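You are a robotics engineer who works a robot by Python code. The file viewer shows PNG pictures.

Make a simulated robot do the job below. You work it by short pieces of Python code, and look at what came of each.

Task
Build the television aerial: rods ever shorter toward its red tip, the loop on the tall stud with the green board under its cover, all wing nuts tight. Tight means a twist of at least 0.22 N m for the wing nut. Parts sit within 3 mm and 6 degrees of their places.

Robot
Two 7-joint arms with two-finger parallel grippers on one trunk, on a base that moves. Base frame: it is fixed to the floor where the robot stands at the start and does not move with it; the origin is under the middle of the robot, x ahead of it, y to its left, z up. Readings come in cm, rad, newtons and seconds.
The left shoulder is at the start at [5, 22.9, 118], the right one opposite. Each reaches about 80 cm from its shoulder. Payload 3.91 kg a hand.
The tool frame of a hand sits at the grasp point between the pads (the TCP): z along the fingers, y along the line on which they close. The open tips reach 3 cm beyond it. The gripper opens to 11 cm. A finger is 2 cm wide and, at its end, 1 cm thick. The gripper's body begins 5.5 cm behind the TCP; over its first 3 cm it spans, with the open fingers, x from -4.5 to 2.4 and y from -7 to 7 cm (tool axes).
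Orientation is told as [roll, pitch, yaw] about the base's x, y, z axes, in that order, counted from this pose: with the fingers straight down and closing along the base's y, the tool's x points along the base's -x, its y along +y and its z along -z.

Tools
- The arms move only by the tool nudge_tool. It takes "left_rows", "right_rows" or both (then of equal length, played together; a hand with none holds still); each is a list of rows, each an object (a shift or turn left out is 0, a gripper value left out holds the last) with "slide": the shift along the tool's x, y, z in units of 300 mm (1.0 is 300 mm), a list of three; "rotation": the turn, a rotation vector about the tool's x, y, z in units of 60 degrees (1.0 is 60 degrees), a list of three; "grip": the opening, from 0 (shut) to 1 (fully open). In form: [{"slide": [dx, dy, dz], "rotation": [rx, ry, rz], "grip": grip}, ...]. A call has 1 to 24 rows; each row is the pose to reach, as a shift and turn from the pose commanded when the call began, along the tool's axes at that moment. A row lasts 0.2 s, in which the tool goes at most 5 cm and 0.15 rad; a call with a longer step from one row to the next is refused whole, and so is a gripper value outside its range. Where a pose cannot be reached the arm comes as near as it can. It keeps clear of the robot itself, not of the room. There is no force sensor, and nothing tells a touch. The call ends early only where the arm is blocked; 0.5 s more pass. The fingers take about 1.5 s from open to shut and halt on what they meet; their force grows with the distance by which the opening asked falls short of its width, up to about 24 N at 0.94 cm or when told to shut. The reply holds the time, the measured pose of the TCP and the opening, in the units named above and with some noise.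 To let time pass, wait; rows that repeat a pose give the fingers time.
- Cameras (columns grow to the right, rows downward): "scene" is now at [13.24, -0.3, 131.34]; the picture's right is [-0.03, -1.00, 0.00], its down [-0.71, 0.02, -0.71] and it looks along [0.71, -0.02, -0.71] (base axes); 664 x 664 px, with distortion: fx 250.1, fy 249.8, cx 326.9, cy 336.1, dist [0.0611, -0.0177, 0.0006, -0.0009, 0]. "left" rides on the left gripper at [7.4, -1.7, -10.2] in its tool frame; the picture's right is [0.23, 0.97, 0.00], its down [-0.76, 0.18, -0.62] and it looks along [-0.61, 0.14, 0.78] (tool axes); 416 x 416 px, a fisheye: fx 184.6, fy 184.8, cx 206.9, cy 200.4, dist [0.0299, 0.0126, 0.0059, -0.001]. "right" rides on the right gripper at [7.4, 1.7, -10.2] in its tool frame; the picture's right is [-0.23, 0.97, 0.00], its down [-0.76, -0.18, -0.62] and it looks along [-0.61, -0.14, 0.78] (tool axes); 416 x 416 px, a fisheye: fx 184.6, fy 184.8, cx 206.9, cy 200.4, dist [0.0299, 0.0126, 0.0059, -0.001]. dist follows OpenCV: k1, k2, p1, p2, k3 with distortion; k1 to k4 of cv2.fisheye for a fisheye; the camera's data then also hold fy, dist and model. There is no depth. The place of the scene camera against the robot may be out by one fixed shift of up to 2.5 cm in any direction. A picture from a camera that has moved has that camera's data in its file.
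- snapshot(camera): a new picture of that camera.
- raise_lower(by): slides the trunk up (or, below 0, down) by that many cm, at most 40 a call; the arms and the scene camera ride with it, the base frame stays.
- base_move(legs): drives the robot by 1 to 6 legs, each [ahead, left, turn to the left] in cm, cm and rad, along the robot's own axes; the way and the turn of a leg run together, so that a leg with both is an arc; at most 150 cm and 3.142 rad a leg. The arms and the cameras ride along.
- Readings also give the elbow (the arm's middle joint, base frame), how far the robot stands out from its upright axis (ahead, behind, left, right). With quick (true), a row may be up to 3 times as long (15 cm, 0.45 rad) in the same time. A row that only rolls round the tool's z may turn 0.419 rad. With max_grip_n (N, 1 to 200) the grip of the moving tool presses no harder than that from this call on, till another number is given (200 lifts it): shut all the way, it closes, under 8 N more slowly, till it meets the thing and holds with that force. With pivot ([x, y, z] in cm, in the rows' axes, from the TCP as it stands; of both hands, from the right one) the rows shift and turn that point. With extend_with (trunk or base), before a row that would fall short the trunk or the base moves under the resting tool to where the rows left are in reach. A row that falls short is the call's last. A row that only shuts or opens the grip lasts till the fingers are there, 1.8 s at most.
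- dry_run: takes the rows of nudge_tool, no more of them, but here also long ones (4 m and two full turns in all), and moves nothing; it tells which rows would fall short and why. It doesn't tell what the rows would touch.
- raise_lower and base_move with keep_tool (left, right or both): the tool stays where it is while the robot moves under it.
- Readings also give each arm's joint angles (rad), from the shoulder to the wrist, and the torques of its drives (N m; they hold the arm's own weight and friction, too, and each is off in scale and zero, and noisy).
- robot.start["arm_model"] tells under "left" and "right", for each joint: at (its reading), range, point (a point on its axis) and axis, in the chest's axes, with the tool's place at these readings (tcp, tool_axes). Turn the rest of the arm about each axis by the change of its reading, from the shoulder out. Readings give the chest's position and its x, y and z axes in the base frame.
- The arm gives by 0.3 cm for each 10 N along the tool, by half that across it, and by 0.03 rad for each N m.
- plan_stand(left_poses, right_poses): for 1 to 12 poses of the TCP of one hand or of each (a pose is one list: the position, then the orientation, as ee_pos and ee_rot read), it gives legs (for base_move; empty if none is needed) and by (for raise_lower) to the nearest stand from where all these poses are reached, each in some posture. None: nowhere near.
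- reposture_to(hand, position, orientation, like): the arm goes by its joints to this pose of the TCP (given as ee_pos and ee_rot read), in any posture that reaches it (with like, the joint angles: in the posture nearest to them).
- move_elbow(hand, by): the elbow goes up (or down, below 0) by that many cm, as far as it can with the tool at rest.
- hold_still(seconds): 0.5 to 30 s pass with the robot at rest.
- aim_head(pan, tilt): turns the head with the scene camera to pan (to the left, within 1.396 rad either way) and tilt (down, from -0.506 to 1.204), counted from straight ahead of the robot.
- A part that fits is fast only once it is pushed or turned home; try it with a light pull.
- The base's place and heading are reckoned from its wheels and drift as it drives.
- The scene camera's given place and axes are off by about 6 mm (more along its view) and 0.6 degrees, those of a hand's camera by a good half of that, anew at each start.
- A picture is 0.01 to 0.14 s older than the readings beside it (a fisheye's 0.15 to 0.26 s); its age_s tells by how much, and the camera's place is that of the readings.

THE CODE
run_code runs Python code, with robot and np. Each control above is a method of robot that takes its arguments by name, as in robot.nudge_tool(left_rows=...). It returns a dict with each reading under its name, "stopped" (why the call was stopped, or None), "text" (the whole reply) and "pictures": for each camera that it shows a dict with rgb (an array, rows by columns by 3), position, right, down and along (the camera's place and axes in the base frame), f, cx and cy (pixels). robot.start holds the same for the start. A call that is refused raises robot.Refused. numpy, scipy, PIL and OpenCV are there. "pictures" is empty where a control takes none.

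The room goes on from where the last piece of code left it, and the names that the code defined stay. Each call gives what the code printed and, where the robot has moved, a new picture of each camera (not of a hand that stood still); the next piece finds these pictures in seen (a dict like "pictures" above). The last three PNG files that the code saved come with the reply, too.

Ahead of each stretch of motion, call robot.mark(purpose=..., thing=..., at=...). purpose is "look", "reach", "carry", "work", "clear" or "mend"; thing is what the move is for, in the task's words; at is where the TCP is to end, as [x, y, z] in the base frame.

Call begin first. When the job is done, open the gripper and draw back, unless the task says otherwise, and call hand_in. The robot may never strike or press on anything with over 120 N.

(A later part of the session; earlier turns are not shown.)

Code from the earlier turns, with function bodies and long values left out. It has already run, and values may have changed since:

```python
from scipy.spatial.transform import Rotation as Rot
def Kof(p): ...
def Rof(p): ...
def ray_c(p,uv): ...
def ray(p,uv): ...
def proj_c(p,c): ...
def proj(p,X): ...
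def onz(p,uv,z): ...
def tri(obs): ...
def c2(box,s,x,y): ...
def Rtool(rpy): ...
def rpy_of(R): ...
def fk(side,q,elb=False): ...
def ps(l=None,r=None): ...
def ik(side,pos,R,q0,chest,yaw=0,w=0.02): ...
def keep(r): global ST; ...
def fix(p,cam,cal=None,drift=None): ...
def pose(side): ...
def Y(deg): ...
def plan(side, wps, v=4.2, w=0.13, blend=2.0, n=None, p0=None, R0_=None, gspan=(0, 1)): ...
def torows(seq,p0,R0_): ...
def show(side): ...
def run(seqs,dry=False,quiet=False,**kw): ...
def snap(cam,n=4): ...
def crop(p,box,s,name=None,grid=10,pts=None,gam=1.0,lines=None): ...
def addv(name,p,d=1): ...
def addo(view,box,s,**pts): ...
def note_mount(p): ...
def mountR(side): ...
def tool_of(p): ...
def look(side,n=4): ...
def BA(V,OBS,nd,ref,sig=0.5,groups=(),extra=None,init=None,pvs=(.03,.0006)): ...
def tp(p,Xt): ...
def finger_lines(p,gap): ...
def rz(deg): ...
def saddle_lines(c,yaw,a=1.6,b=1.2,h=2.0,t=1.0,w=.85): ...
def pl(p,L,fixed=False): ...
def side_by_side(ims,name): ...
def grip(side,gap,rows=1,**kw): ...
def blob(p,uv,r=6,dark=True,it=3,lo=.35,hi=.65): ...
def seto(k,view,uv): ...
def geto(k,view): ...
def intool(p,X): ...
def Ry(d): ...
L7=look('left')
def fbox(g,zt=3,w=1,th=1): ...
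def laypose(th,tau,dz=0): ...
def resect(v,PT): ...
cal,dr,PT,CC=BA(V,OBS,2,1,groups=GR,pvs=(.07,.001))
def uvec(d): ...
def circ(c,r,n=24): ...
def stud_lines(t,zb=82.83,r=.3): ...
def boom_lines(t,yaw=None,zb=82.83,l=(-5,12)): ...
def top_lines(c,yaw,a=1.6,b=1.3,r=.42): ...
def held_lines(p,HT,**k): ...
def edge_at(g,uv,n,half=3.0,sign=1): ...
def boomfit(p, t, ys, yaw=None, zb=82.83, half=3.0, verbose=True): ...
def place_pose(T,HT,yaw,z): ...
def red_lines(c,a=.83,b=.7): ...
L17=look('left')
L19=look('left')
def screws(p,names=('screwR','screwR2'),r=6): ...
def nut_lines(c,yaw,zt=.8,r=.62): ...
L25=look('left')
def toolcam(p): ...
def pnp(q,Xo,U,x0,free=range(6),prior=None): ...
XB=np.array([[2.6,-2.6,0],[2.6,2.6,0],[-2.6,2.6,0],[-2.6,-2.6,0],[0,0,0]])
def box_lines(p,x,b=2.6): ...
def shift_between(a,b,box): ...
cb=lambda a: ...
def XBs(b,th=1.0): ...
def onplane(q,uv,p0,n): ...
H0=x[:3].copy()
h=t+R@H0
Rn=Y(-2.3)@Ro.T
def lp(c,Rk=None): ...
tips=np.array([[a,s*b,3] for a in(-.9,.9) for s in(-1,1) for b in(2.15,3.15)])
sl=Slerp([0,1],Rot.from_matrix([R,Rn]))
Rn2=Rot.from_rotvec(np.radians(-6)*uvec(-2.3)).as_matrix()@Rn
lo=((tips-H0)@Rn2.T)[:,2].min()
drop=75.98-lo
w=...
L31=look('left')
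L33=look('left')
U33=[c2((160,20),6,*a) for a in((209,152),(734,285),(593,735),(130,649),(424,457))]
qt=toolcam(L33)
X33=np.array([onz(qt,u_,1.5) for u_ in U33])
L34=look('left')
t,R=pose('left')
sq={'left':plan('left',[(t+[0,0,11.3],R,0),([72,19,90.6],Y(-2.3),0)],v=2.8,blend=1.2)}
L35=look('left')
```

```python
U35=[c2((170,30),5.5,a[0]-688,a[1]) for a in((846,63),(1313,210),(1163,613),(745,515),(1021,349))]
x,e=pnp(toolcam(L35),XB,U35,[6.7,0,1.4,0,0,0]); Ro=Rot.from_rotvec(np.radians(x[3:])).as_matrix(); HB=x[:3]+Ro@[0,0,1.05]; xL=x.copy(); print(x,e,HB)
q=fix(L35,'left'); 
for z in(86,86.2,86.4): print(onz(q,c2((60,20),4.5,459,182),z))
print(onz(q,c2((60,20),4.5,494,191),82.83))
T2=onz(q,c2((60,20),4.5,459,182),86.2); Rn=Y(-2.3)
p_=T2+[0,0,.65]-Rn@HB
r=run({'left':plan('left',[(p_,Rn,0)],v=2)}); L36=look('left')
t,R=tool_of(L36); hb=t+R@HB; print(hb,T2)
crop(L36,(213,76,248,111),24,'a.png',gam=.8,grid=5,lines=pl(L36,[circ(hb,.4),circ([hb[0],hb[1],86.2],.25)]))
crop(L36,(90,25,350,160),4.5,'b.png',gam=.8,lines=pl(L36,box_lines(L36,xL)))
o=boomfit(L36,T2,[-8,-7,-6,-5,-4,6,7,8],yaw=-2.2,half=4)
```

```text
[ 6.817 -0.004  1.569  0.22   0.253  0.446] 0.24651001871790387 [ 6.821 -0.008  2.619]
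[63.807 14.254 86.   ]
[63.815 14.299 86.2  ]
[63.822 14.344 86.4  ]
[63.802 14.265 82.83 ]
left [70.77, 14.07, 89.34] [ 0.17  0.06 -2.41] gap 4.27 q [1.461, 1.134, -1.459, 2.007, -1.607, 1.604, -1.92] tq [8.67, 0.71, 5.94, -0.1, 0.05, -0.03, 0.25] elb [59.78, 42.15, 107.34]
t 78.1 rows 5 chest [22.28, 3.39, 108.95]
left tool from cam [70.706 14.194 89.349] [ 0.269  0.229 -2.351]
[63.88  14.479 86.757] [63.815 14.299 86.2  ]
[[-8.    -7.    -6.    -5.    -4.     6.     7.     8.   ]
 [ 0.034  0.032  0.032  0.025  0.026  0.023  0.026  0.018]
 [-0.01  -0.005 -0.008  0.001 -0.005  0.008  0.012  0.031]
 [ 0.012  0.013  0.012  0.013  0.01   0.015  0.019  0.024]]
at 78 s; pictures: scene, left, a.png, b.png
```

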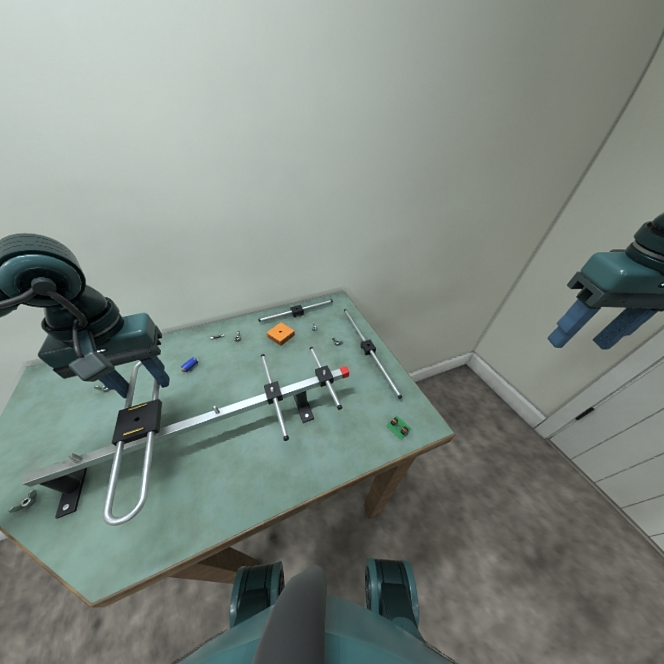

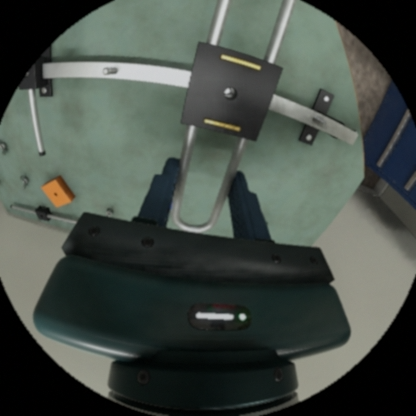

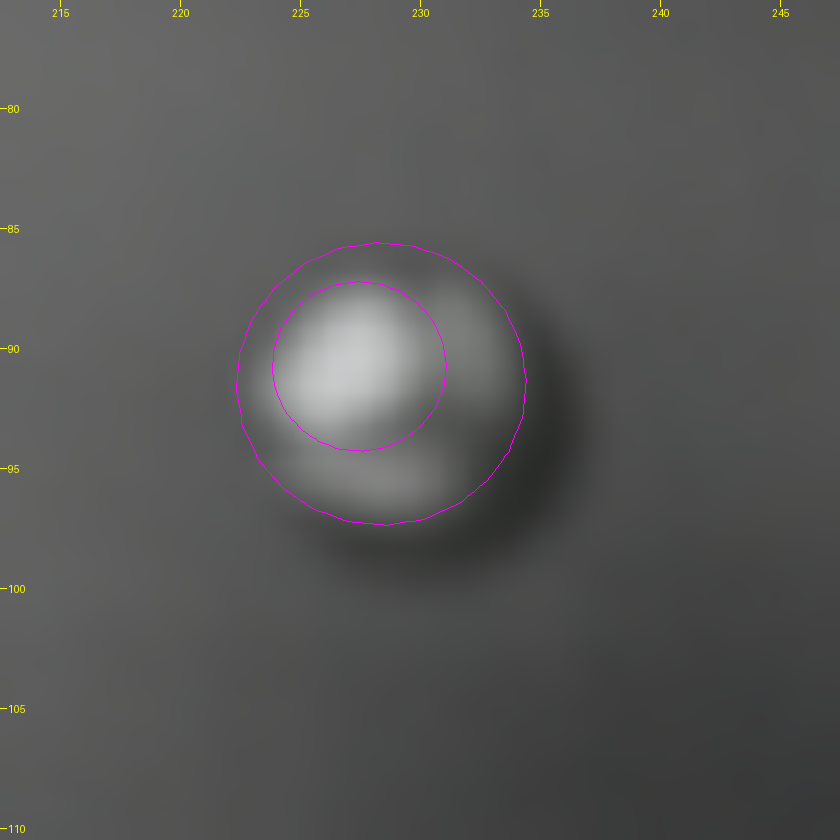

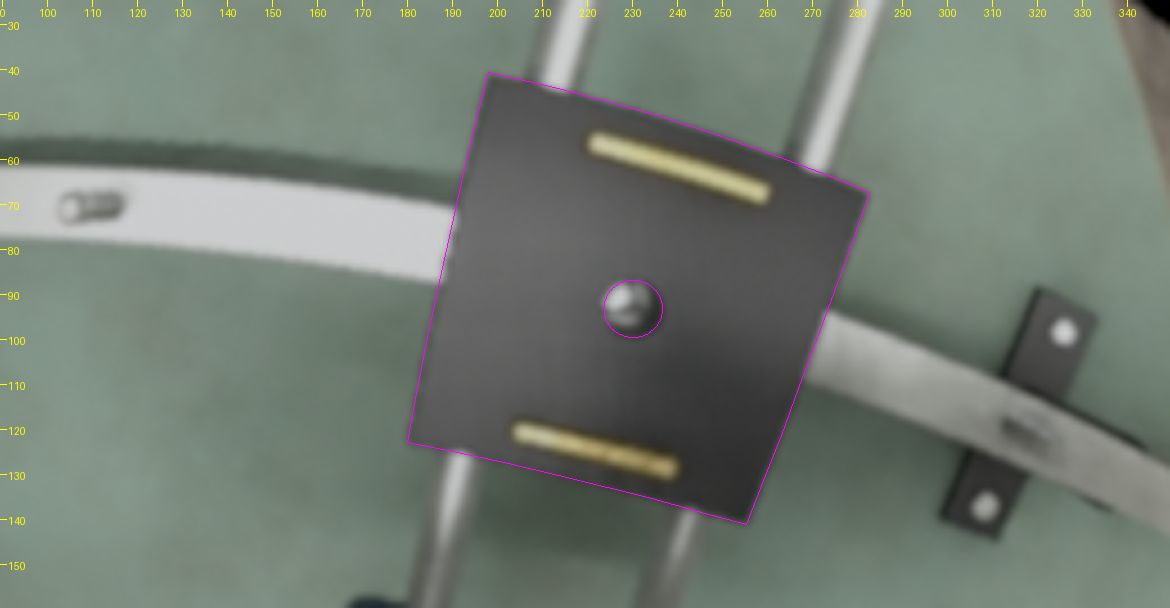

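```python
t,R=pose('left'); d=np.array([-.05,-.09,0])
r=run({'left':[(t+d+[0,0,dz],R,0) for dz in(-.1,-.3,-.55,-.8,-.95)]}); L37=look('left')
t,R=tool_of(L37); hb=t+R@HB; print(hb)
crop(L37,(213,76,248,111),24,'a.png',gam=.8,grid=5,lines=pl(L37,[circ(hb,.4),circ([hb[0],hb[1],86.2],.25)]))
crop(L37,(90,25,350,160),4.5,'b.png',gam=.8,lines=pl(L37,box_lines(L37,xL)))
```

```text
left [70.81, 14.15, 88.55] [ 0.06 -0.29 -2.12] gap 4.27 q [1.443, 1.134, -1.468, 2.012, -1.63, 1.581, -1.911] tq [8.74, 1.56, 5.93, -0.05, 0.15, -0.18, 0.28] elb [59.96, 41.86, 107.16]
t 79.4 rows 5 chest [22.28, 3.39, 108.95]
left tool from cam [70.731 13.961 88.455] [ 0.108 -0.247 -2.058]
[63.926 14.202 85.807]
at 79 s; pictures: scene, left, a.png, b.png
```

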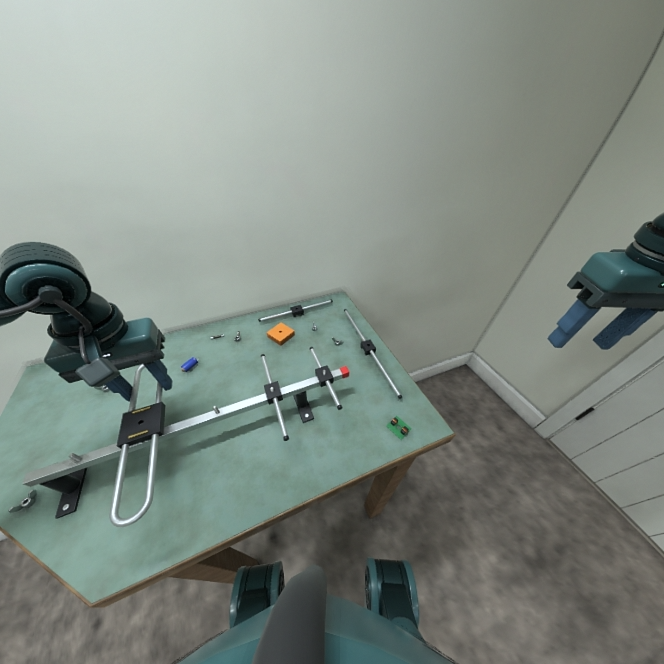

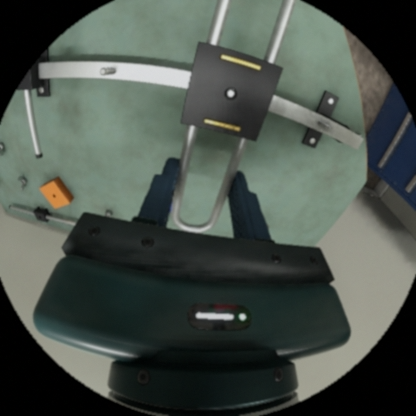

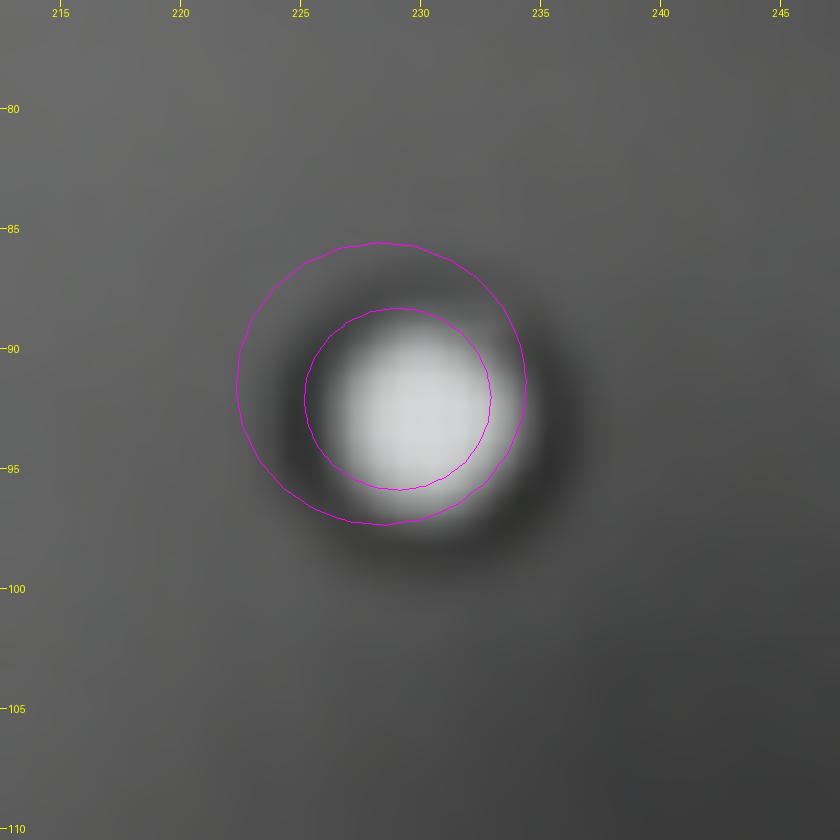

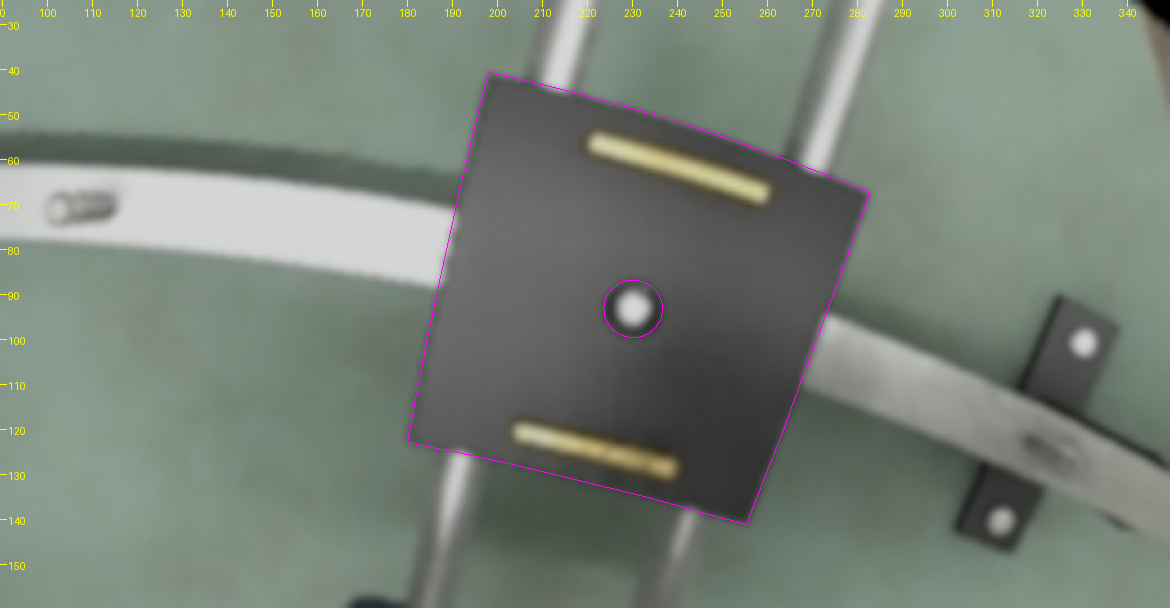

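```python
t,R=pose('left'); d=np.array([.03,.05,0])
r=run({'left':[(t+d+[0,0,dz],R,0) for dz in(-.2,-.6,-1.1,-1.6,-2.1,-2.5,-2.8,-2.98)]}); L38=look('left')
t,R=tool_of(L38); hb=t+R@HB; print(hb)
crop(L38,(90,25,350,160),4.5,'b.png',gam=.8,lines=pl(L38,box_lines(L38,xL)))
```

```text
left [70.78, 14.08, 85.54] [ 0.   -0.17 -2.06] gap 4.27 q [1.382, 1.131, -1.496, 2.004, -1.686, 1.518, -1.911] tq [9.01, 1.43, 5.93, 0.39, 0.21, 0.15, 0.27] elb [59.8, 42.08, 106.25]
t 81.3 rows 8 chest [22.28, 3.38, 108.95]
left tool from cam [70.671 14.144 85.401] [ 0.035 -0.153 -1.94 ]
[63.861 14.368 82.764]
at 81 s; pictures: scene, left, b.png
```

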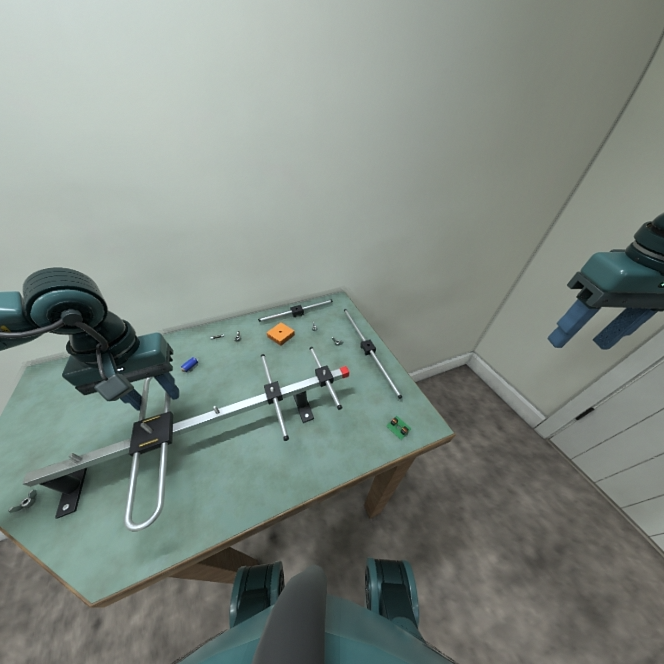

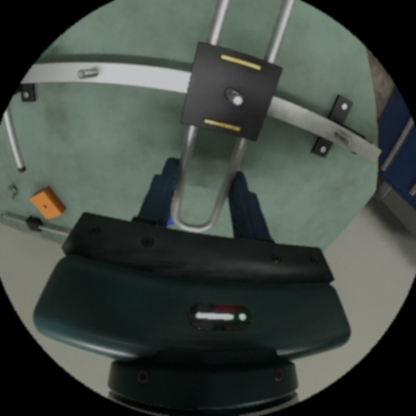

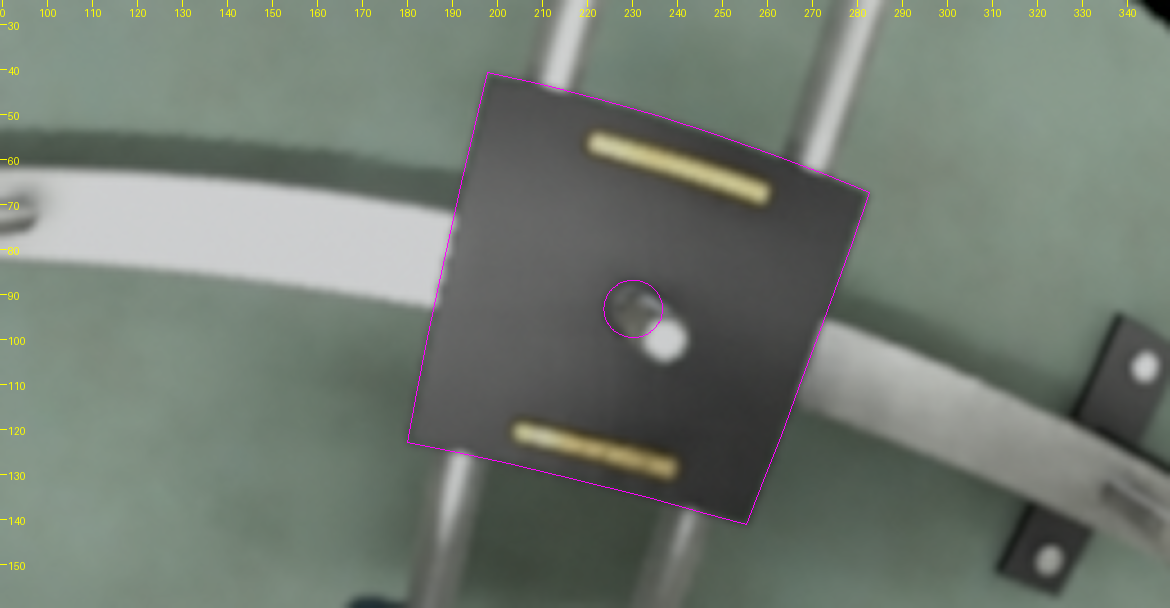

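```python
robot.mark(purpose="clear",thing="loop",at=[70.7,14.2,89.5])
r=grip('left',5.8); L39=look('left')
t,R=pose('left')
robot.mark(purpose="reach",thing="wing nut",at=[83.6,26.5,79.15])
sq={'left':plan('left',[(t+[0,0,4.3],R,5.8),([80,23.5,88.5],Y(-9),4.8),([83.6,26.5,83],Y(-11),4.8)],v=3.3,blend=1.2)}
r=run(sq); L40=look('left'); S15=snap('scene',6)
side_by_side([crop(L38,(170,30,295,155),5.5,gam=.6),crop(L39,(170,30,295,155),5.5,gam=.6)],'a.png')
crop(L40,(170,125,240,190),14,'b.png',gam=.7,grid=5)
crop(S15,(95,360,200,540),6,'c.png',gam=.6)
```

```text
left [70.77, 14.07, 85.55] [ 0.   -0.17 -2.06] gap 5.77 q [1.438, 1.133, -1.55, 2.005, -1.669, 1.503, -1.908] tq [8.38, 1.68, 5.94, 0.01, 0.09, 0.02, 0.17] elb [60.1, 42.01, 106.88]
left tool from cam [70.666 14.128 85.415] [ 0.042 -0.182 -1.915]
left [83.68, 26.48, 83.12] [ -0.17   0.34 -11.23] gap 4.75 q [1.391, 1.171, -1.539, 1.426, -1.616, 1.431, -2.686] tq [10.28, 2.91, 6.1, 0.18, 0.03, 0.09, 0.26] elb [59.28, 42.88, 106.72]
t 84.5 rows 10 chest [22.36, 3.47, 108.9]
left tool from cam [83.521 26.545 82.977] [ -0.116   0.388 -11.184]
at 84 s; pictures: scene, left, a.png, b.png, c.png
```

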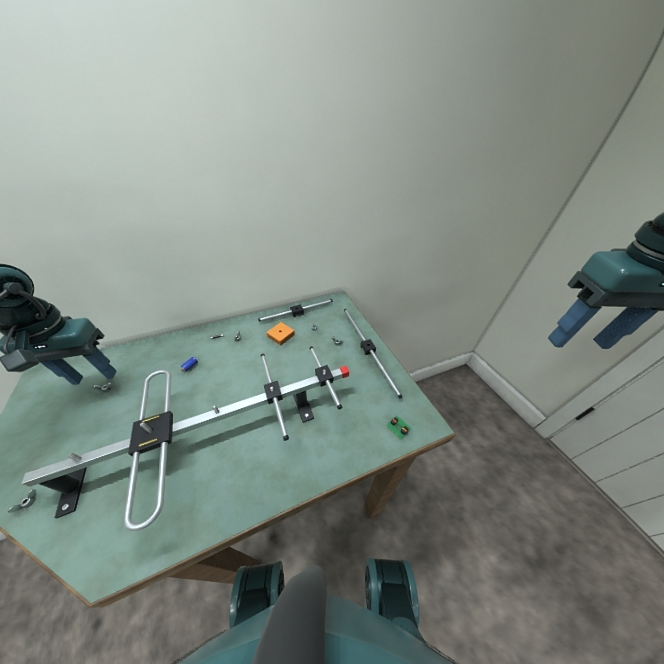

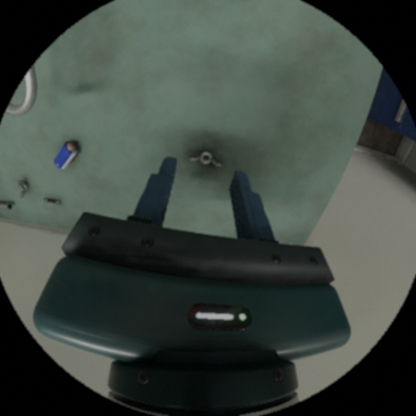

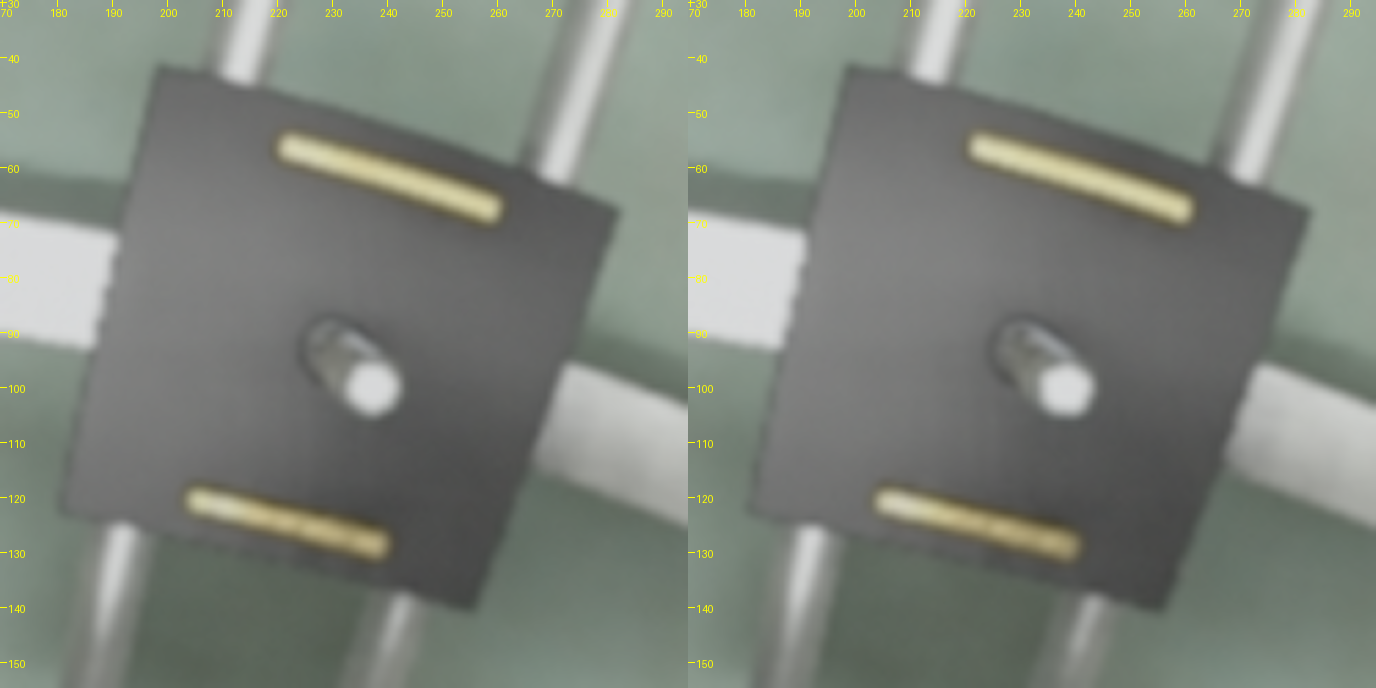

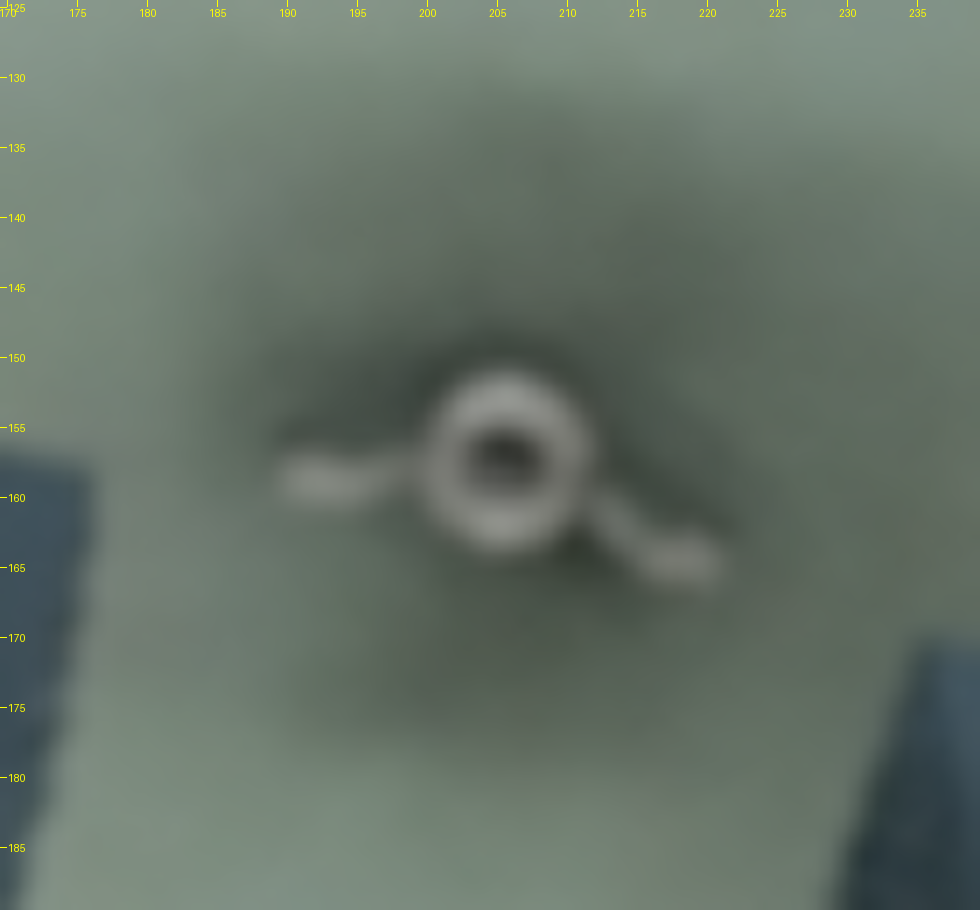

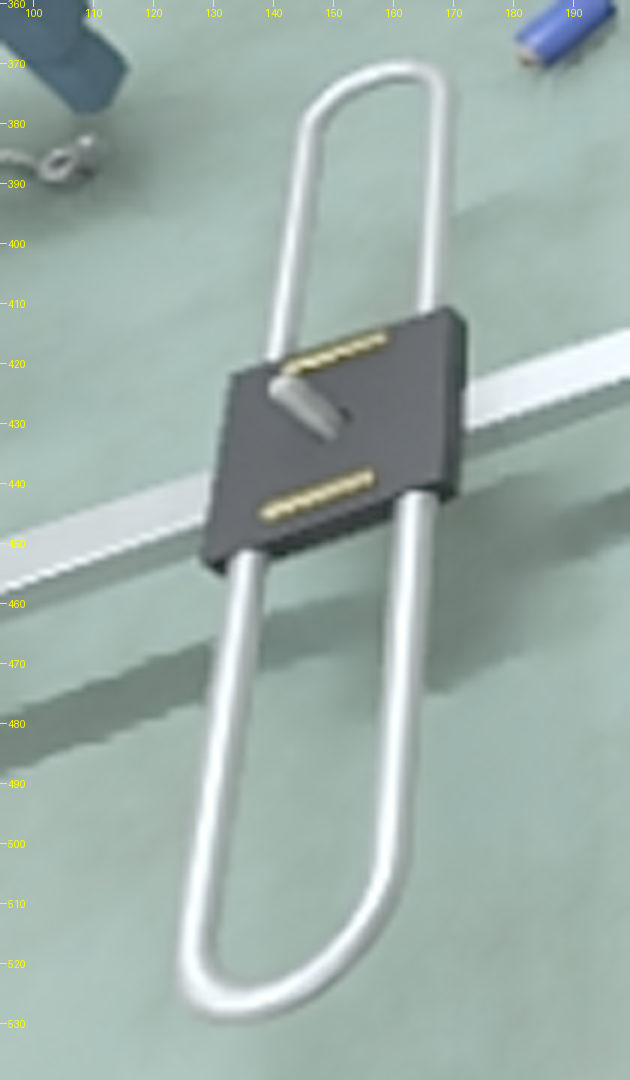

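```python
q=fix(L40,'left')
N=onz(q,[205.4,157.3],76.55); w0=onz(q,[192.2,158.8],77.35); w1=onz(q,[218.2,164.4],77.35); yN=np.degrees(np.arctan2(*(w1-w0)[[1,0]])); print(N,w0,w1,(w0+w1)/2,yN)
g=N.copy(); g[2]=79.12
r=run({'left':plan('left',[(g,Y(yN-90),4.2)],v=1.8)}); L41=look('left')
crop(L41,(165,140,250,215),12,'a.png',gam=.7,grid=5)
side_by_side([crop(L31,(272,160,312,200),16,gam=.8,grid=5),crop(L33,(290,150,335,190),16,gam=.8,grid=5)],'b.png')
```

```text
[83.576 26.552 76.55 ] [83.394 25.297 77.35 ] [83.912 27.801 77.35 ] [83.653 26.549 77.35 ] 78.32498671118695
left [83.96, 26.42, 79.09] [ -0.17  -0.06 -11.69] gap 4.22 q [1.316, 1.143, -1.557, 1.389, -1.634, 1.335, -2.7] tq [9.9, 3.21, 5.75, 0.25, 0.08, 0.01, 0.26] elb [59.07, 42.43, 105.17]
t 85.7 rows 5 chest [22.37, 3.47, 108.9]
left tool from cam [83.722 26.327 79.132] [ -0.172  -0.133 -11.638]
at 86 s; pictures: scene, left, a.png, b.png
```

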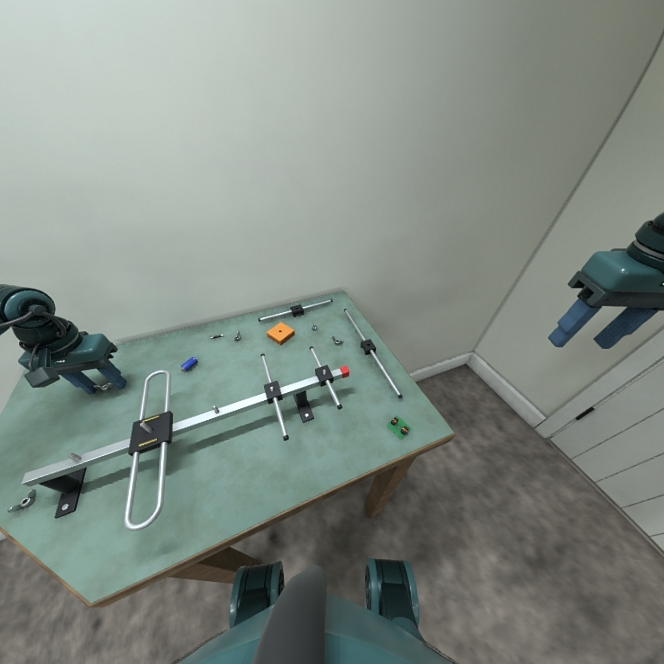

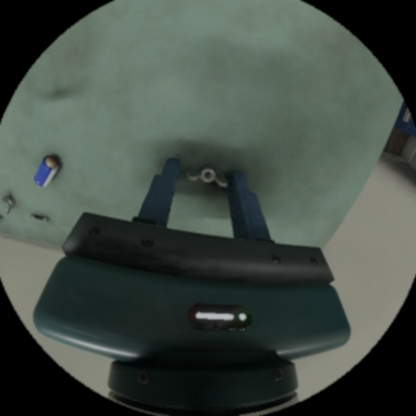

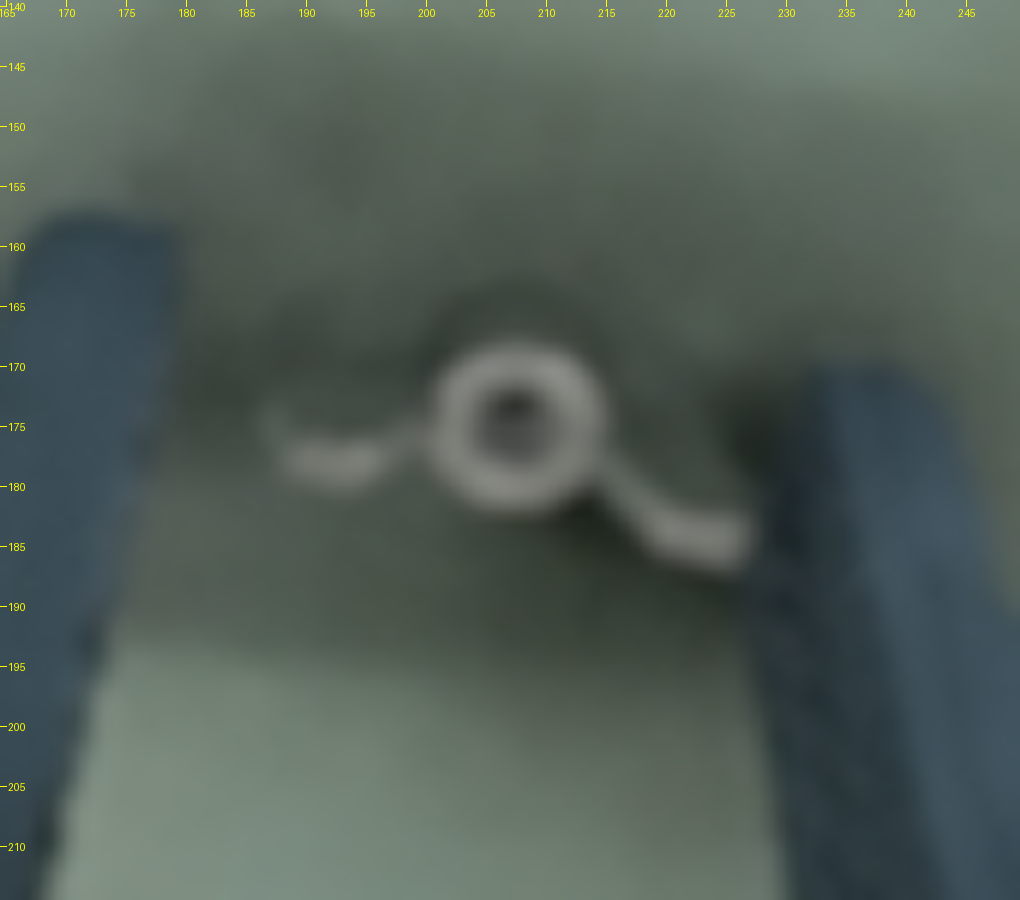

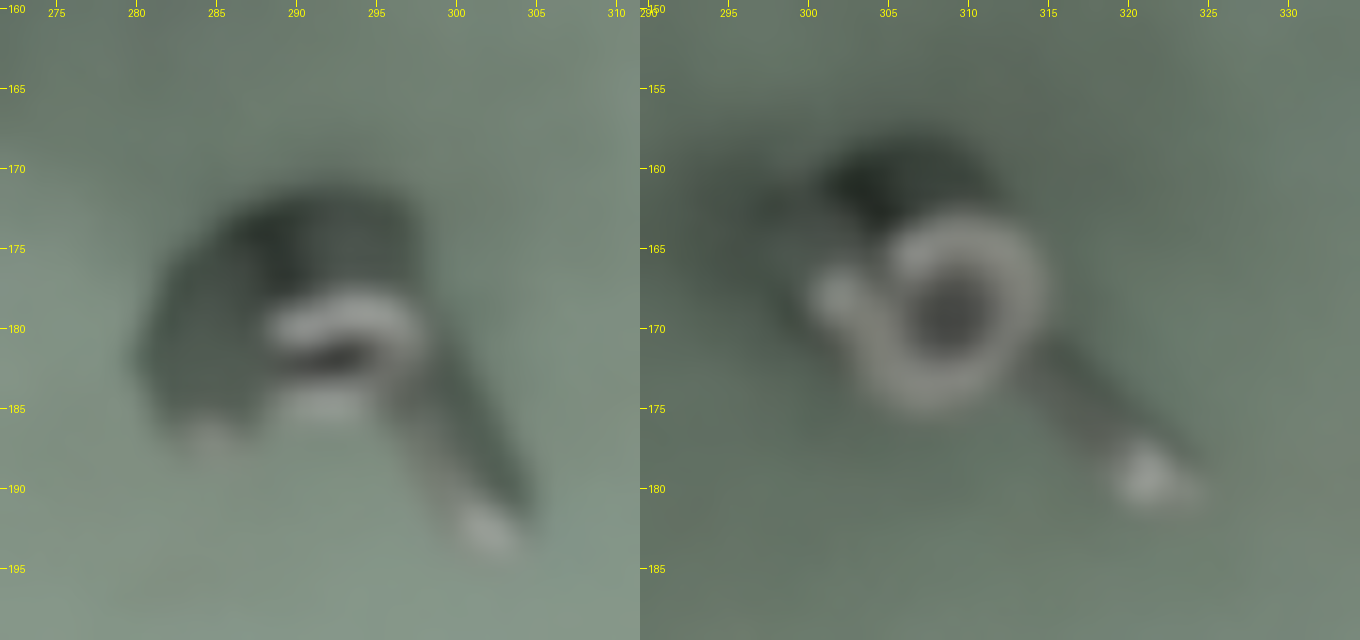

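```python
F=lambda p:fix(p,p['cam'])
hub,res=tri([(F(L40),[205.4,157.3]),(F(L41),[207.6,175.1]),(F(L33),[308.7,168.8]),(F(L31),[292.3,181.8]),(F(L17),c2((0,130),8,513,184)),(F(L25),c2((160,60),5.5,1197-660,718))]); print(hub,res)
wa,res=tri([(F(L40),[192.2,158.8]),(F(L41),[192.3,178]),(F(L33),[302,168]),(F(L31),[284.7,186.7]),(F(L17),c2((0,130),8,388,199)),(F(L25),c2((160,60),5.5,1244-660,695))]); print(wa,res)
wb,res=tri([(F(L40),[218.2,164.4]),(F(L41),[223,184.4]),(F(L33),[321.2,179.2]),(F(L31),[302.2,192.7]),(F(L17),c2((0,130),8,563,260))]); print(wb,res)
print(intool(L41,onz(F(L41),[207.6,175.1],hub[2])))
for h in(.6,.7,.8): print(h,proj(F(L31),circ(hub-[0,0,h],.6))[:,1].min()-proj(F(L31),hub)[1],proj(F(L41),circ(hub-[0,0,h],.6))[:,1].min()-proj(F(L41),hub)[1])
robot.mark(purpose="reach",thing="wing nut",at=[83.7,26.4,79.1])
r=grip('left',0,max_grip_n=16); L42=look('left')
crop(L42,(165,140,250,215),12,'a.png',gam=.7,grid=5)
```

```text
[83.707 26.563 76.544] [[0.1, 1.2], [0.6, 1.3], [0.9, 0.5], [0.6, 0.6], [0.8, -1.7], [1.1, -2.1]]
[83.478 25.354 77.389] [[0.6, 1.0], [0.3, 1.3], [1.7, 0.9], [0.3, 0.3], [-0.1, -2.4], [0.3, -2.5]]
[84.039 27.738 77.31 ] [[-0.8, 0.9], [-0.1, 1.1], [0.6, 0.6], [-0.2, 0.2], [0.9, -2.9]]
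[0.18  0.163 2.587]
0.6 -8.878238274781154 -10.015872327898649
0.7 -9.767132318127324 -10.590238808405473
0.8 -10.65053415506219 -11.15810980081335
left [83.95, 26.42, 79.09] [ -0.17  -0.06 -11.69] gap 3.27 q [1.316, 1.143, -1.557, 1.389, -1.634, 1.333, -2.7] tq [10.05, 3.12, 5.78, -0.03, 0.12, 0.07, 0.19] elb [59.07, 42.43, 105.17]
left tool from cam [83.714 26.328 79.133] [ -0.158  -0.141 -11.648]
at 87 s; pictures: scene, left, a.png
```

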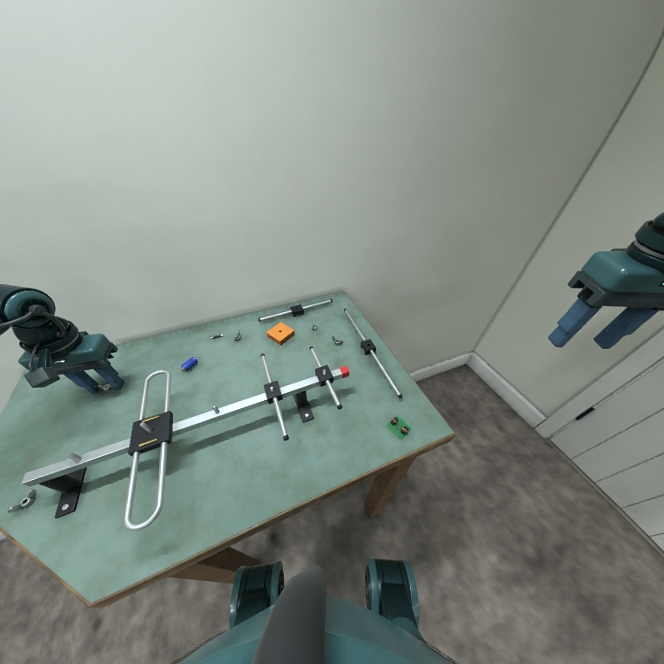

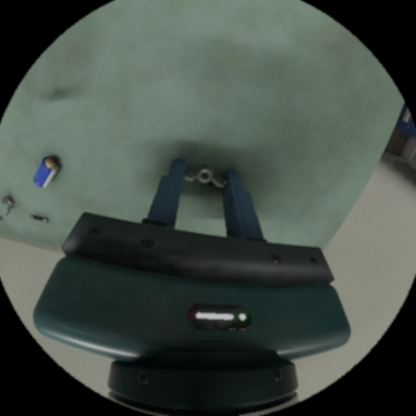

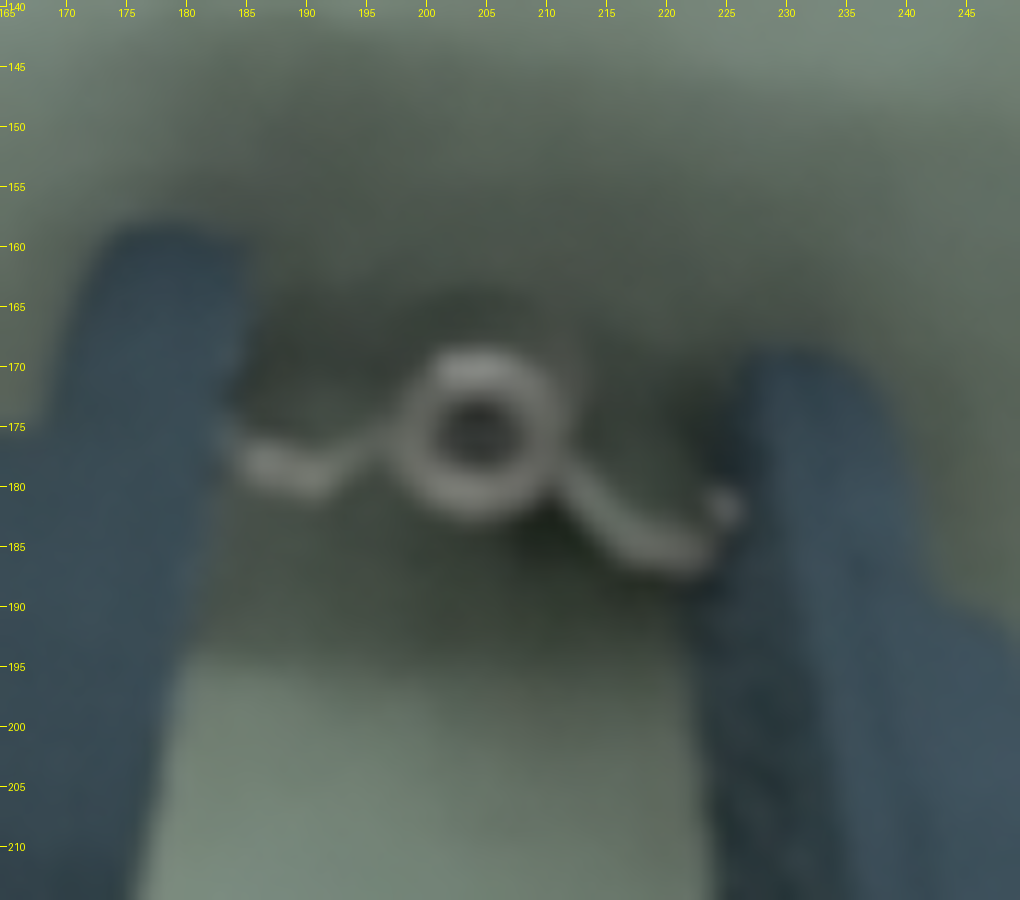

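```python
def torows(seq,p0,R0_):
    rows=[];prev=np.zeros(3)
    for p,R,g in seq:
        v=Rot.from_matrix(R0_.T@R).as_rotvec(); a=np.linalg.norm(v)
        if a>1e-6:
            alt=v*(1-2*np.pi/a)
            if np.linalg.norm(alt-prev)<np.linalg.norm(v-prev): v=alt
        prev=v; rows.append({'slide':(R0_.T@(p-p0)/30).tolist(),'rotation':(v/(np.pi/3)).tolist(),'grip':float(np.clip(g/11,0,1))})
    return rows
t,R=pose('left'); y0=-11.7
T4=PT['t4']+[.1,-.13,0]
robot.mark(purpose="carry",thing="wing nut",at=[63.25,-4.55,87.6])
w=[(t+[0,0,4],Y(y0+10),0),([80,21,89],Y(50),0),([71.5,8,90],Y(135),0),([T4[0],T4[1],90.1],Y(215),0)]
sq={'left':plan('left',w,v=3.2,w=.24,blend=1.5)}
run(sq,dry=True); r=run(sq,quick=True); print(r['text'].split('allow')[1][:60] if 'allow' in r['text'] else '')
L43=look('left'); S16=snap('scene',6)
crop(L43,(165,120,250,205),12,'a.png',gam=.7,grid=5,lines=pl(L43,stud_lines(T4,83.93)))
crop(S16,(245,350,300,410),16,'b.png',gam=.7,grid=5)
```

```text
20 every row is in reach
left [63.14, -4.39, 89.9] [   0.      0.34 -145.13] gap 3.27 q [1.47, 0.545, -1.459, 1.908, -1.637, 1.658, 2.358] tq [12.41, 0.35, 6.28, 0.23, 0.2, 0.1, 0.19] elb [66.7, 25.1, 106.58]
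t 91.1 rows 20 chest [22.32, 3.44, 109.1]
 a turn about the tool's z of: [5.236, -0.698]
trunk travel 
left tool from cam [63.249 -4.478 89.998] [  -0.052    0.315 -145.171]
at 91 s; pictures: scene, left, a.png, b.png
```

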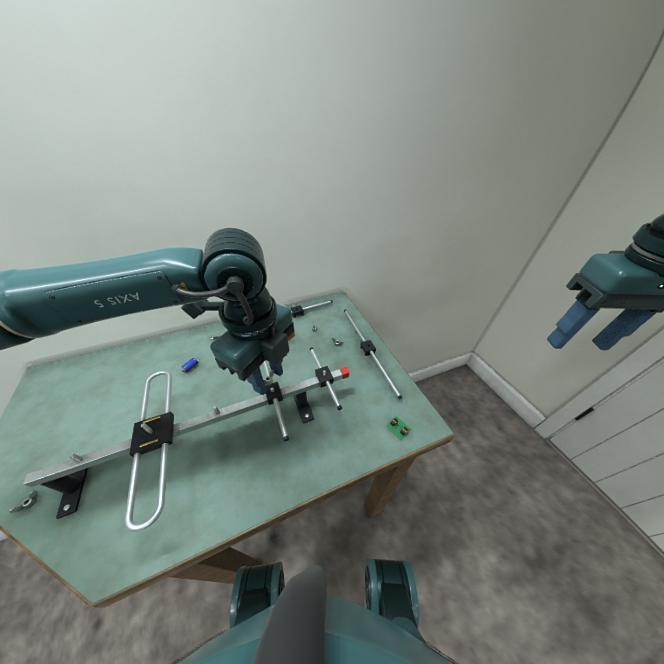

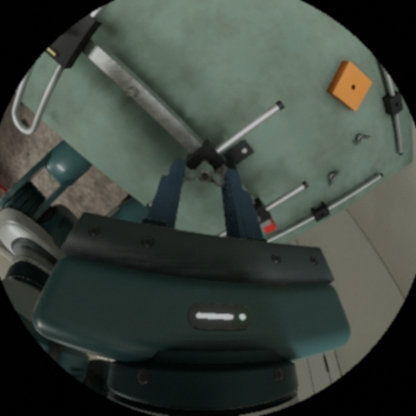

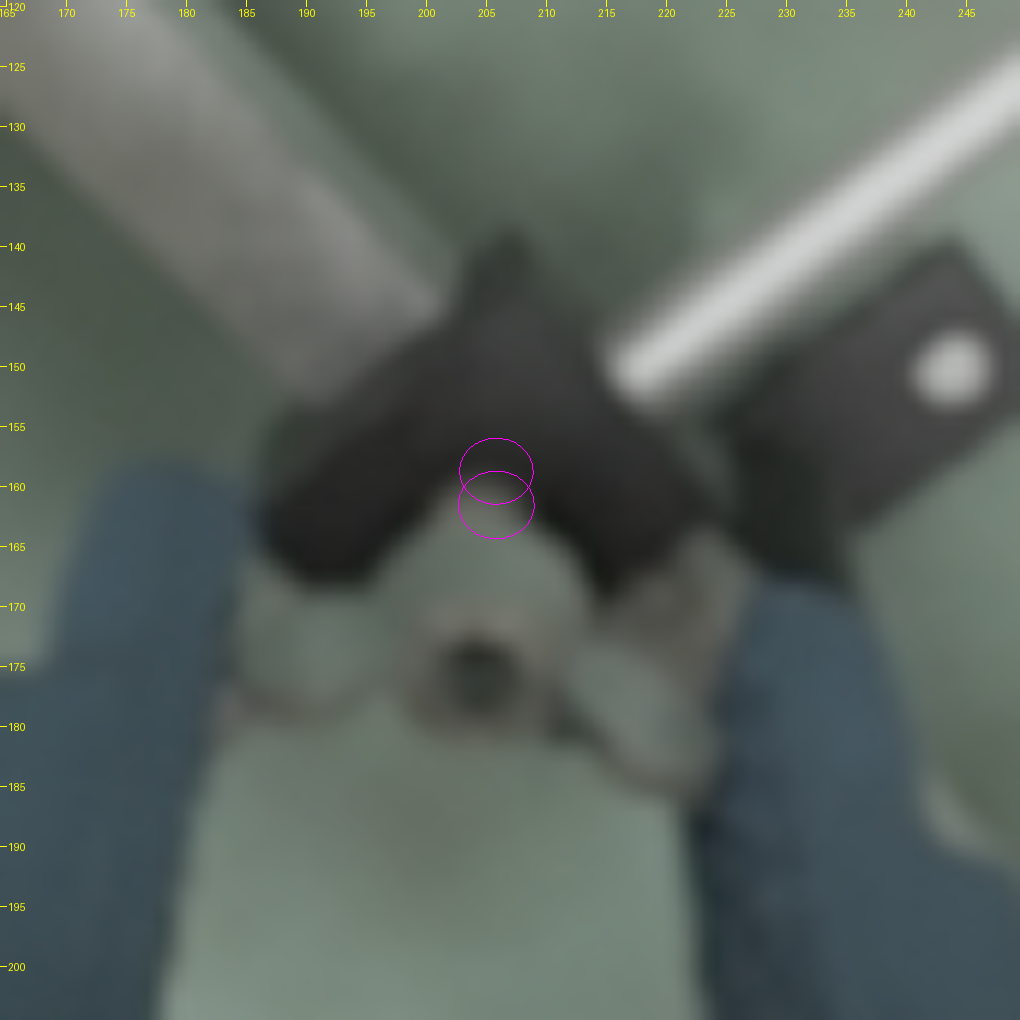

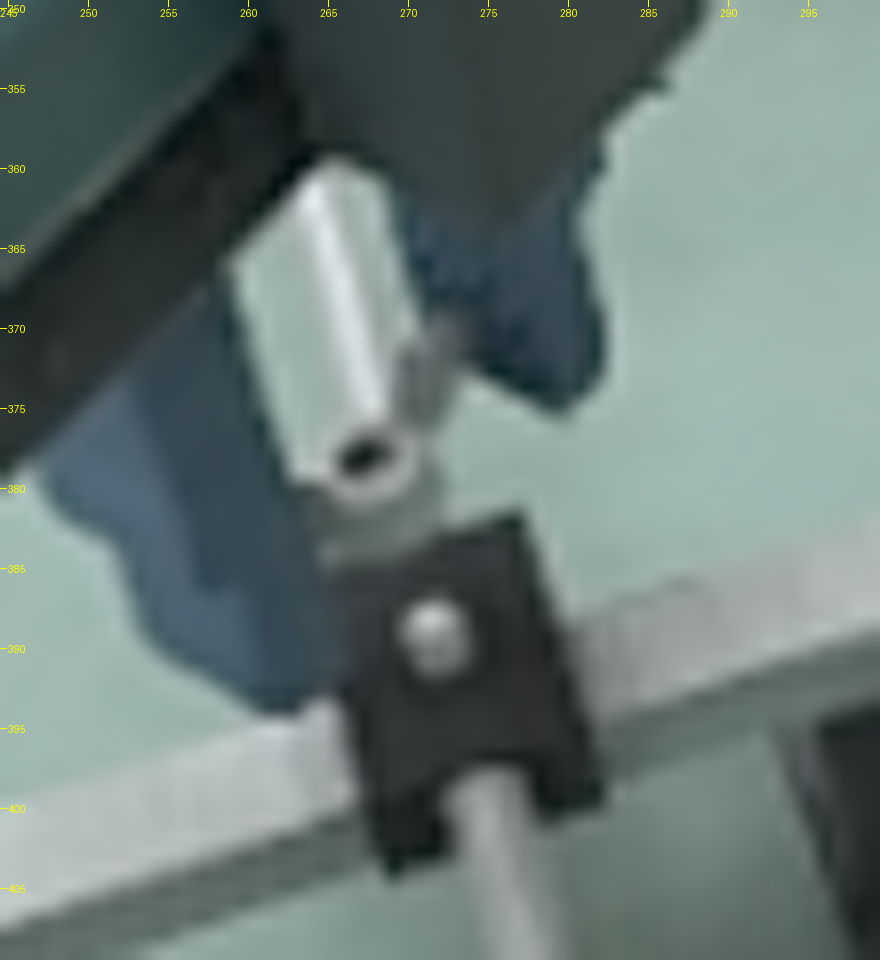

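```python
def sad(T,yaw=-2.2): return top_lines([T[0],T[1],83.93],yaw,1.6,1.29,.4)
crop(L43,(110,70,290,200),7,'a.png',gam=.55,grid=10,lines=pl(L43,sad(T4)+stud_lines(T4,83.93)+boom_lines(T4,l=(2,12))+stud_lines(PT['t3']+[.1,-.13,0])+[circ(PT['screwR2']+[.03,-.17,0],.4)]))
crop(L43,(180,132,232,190),18,'b.png',gam=.45,grid=5)
o=boomfit(L43,T4,[3,4,5,6,7,8],half=4)
print(PT['screwR2'],onz(F(L43),blob(L43,[243.8,150.3],5,False),76.35))
for p in(L19,L7): 
    b=blob(p,proj(F(p),PT['screwR2']+[.1,-.2,0]) if p is L7 else [127.7,117],3.5 if p is L19 else 5,False); print(b,onz(F(p),b,76.35))
print(onz(F(L19),[132.865,70.033],76.35), onz(F(L19),[151.2,114.2],84.54))
```

```text
[[ 3.     4.     5.     6.     7.     8.   ]
 [   nan    nan    nan    nan    nan    nan]
 [-0.095 -0.115 -0.139 -0.158 -0.165 -0.186]
 [   nan    nan    nan    nan    nan    nan]]
[66.083 -9.511 76.35 ] [65.736 -9.78  76.35 ]
Traceback (most recent call last):
  File "code80", line 8, in <module>
    b=blob(p,proj(F(p),PT['screwR2']+[.1,-.2,0]) if p is L7 else [127.7,117],3.5 if p is L19 else 5,False); print(b,onz(F(p),b,76.35))
  File "code20", line 5, in blob
    yy,xx=np.mgrid[int(round(v))-r-1:int(round(v))+r+2,int(round(u))-r-1:int(round(u))+r+2]; a=g[yy,xx]; d=np.hypot(xx-u,yy-v)
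                                                                                               ~^^^^^^^
IndexError: arrays used as indices must be of integer (or boolean) type
at 91 s; pictures: a.png, b.png
```

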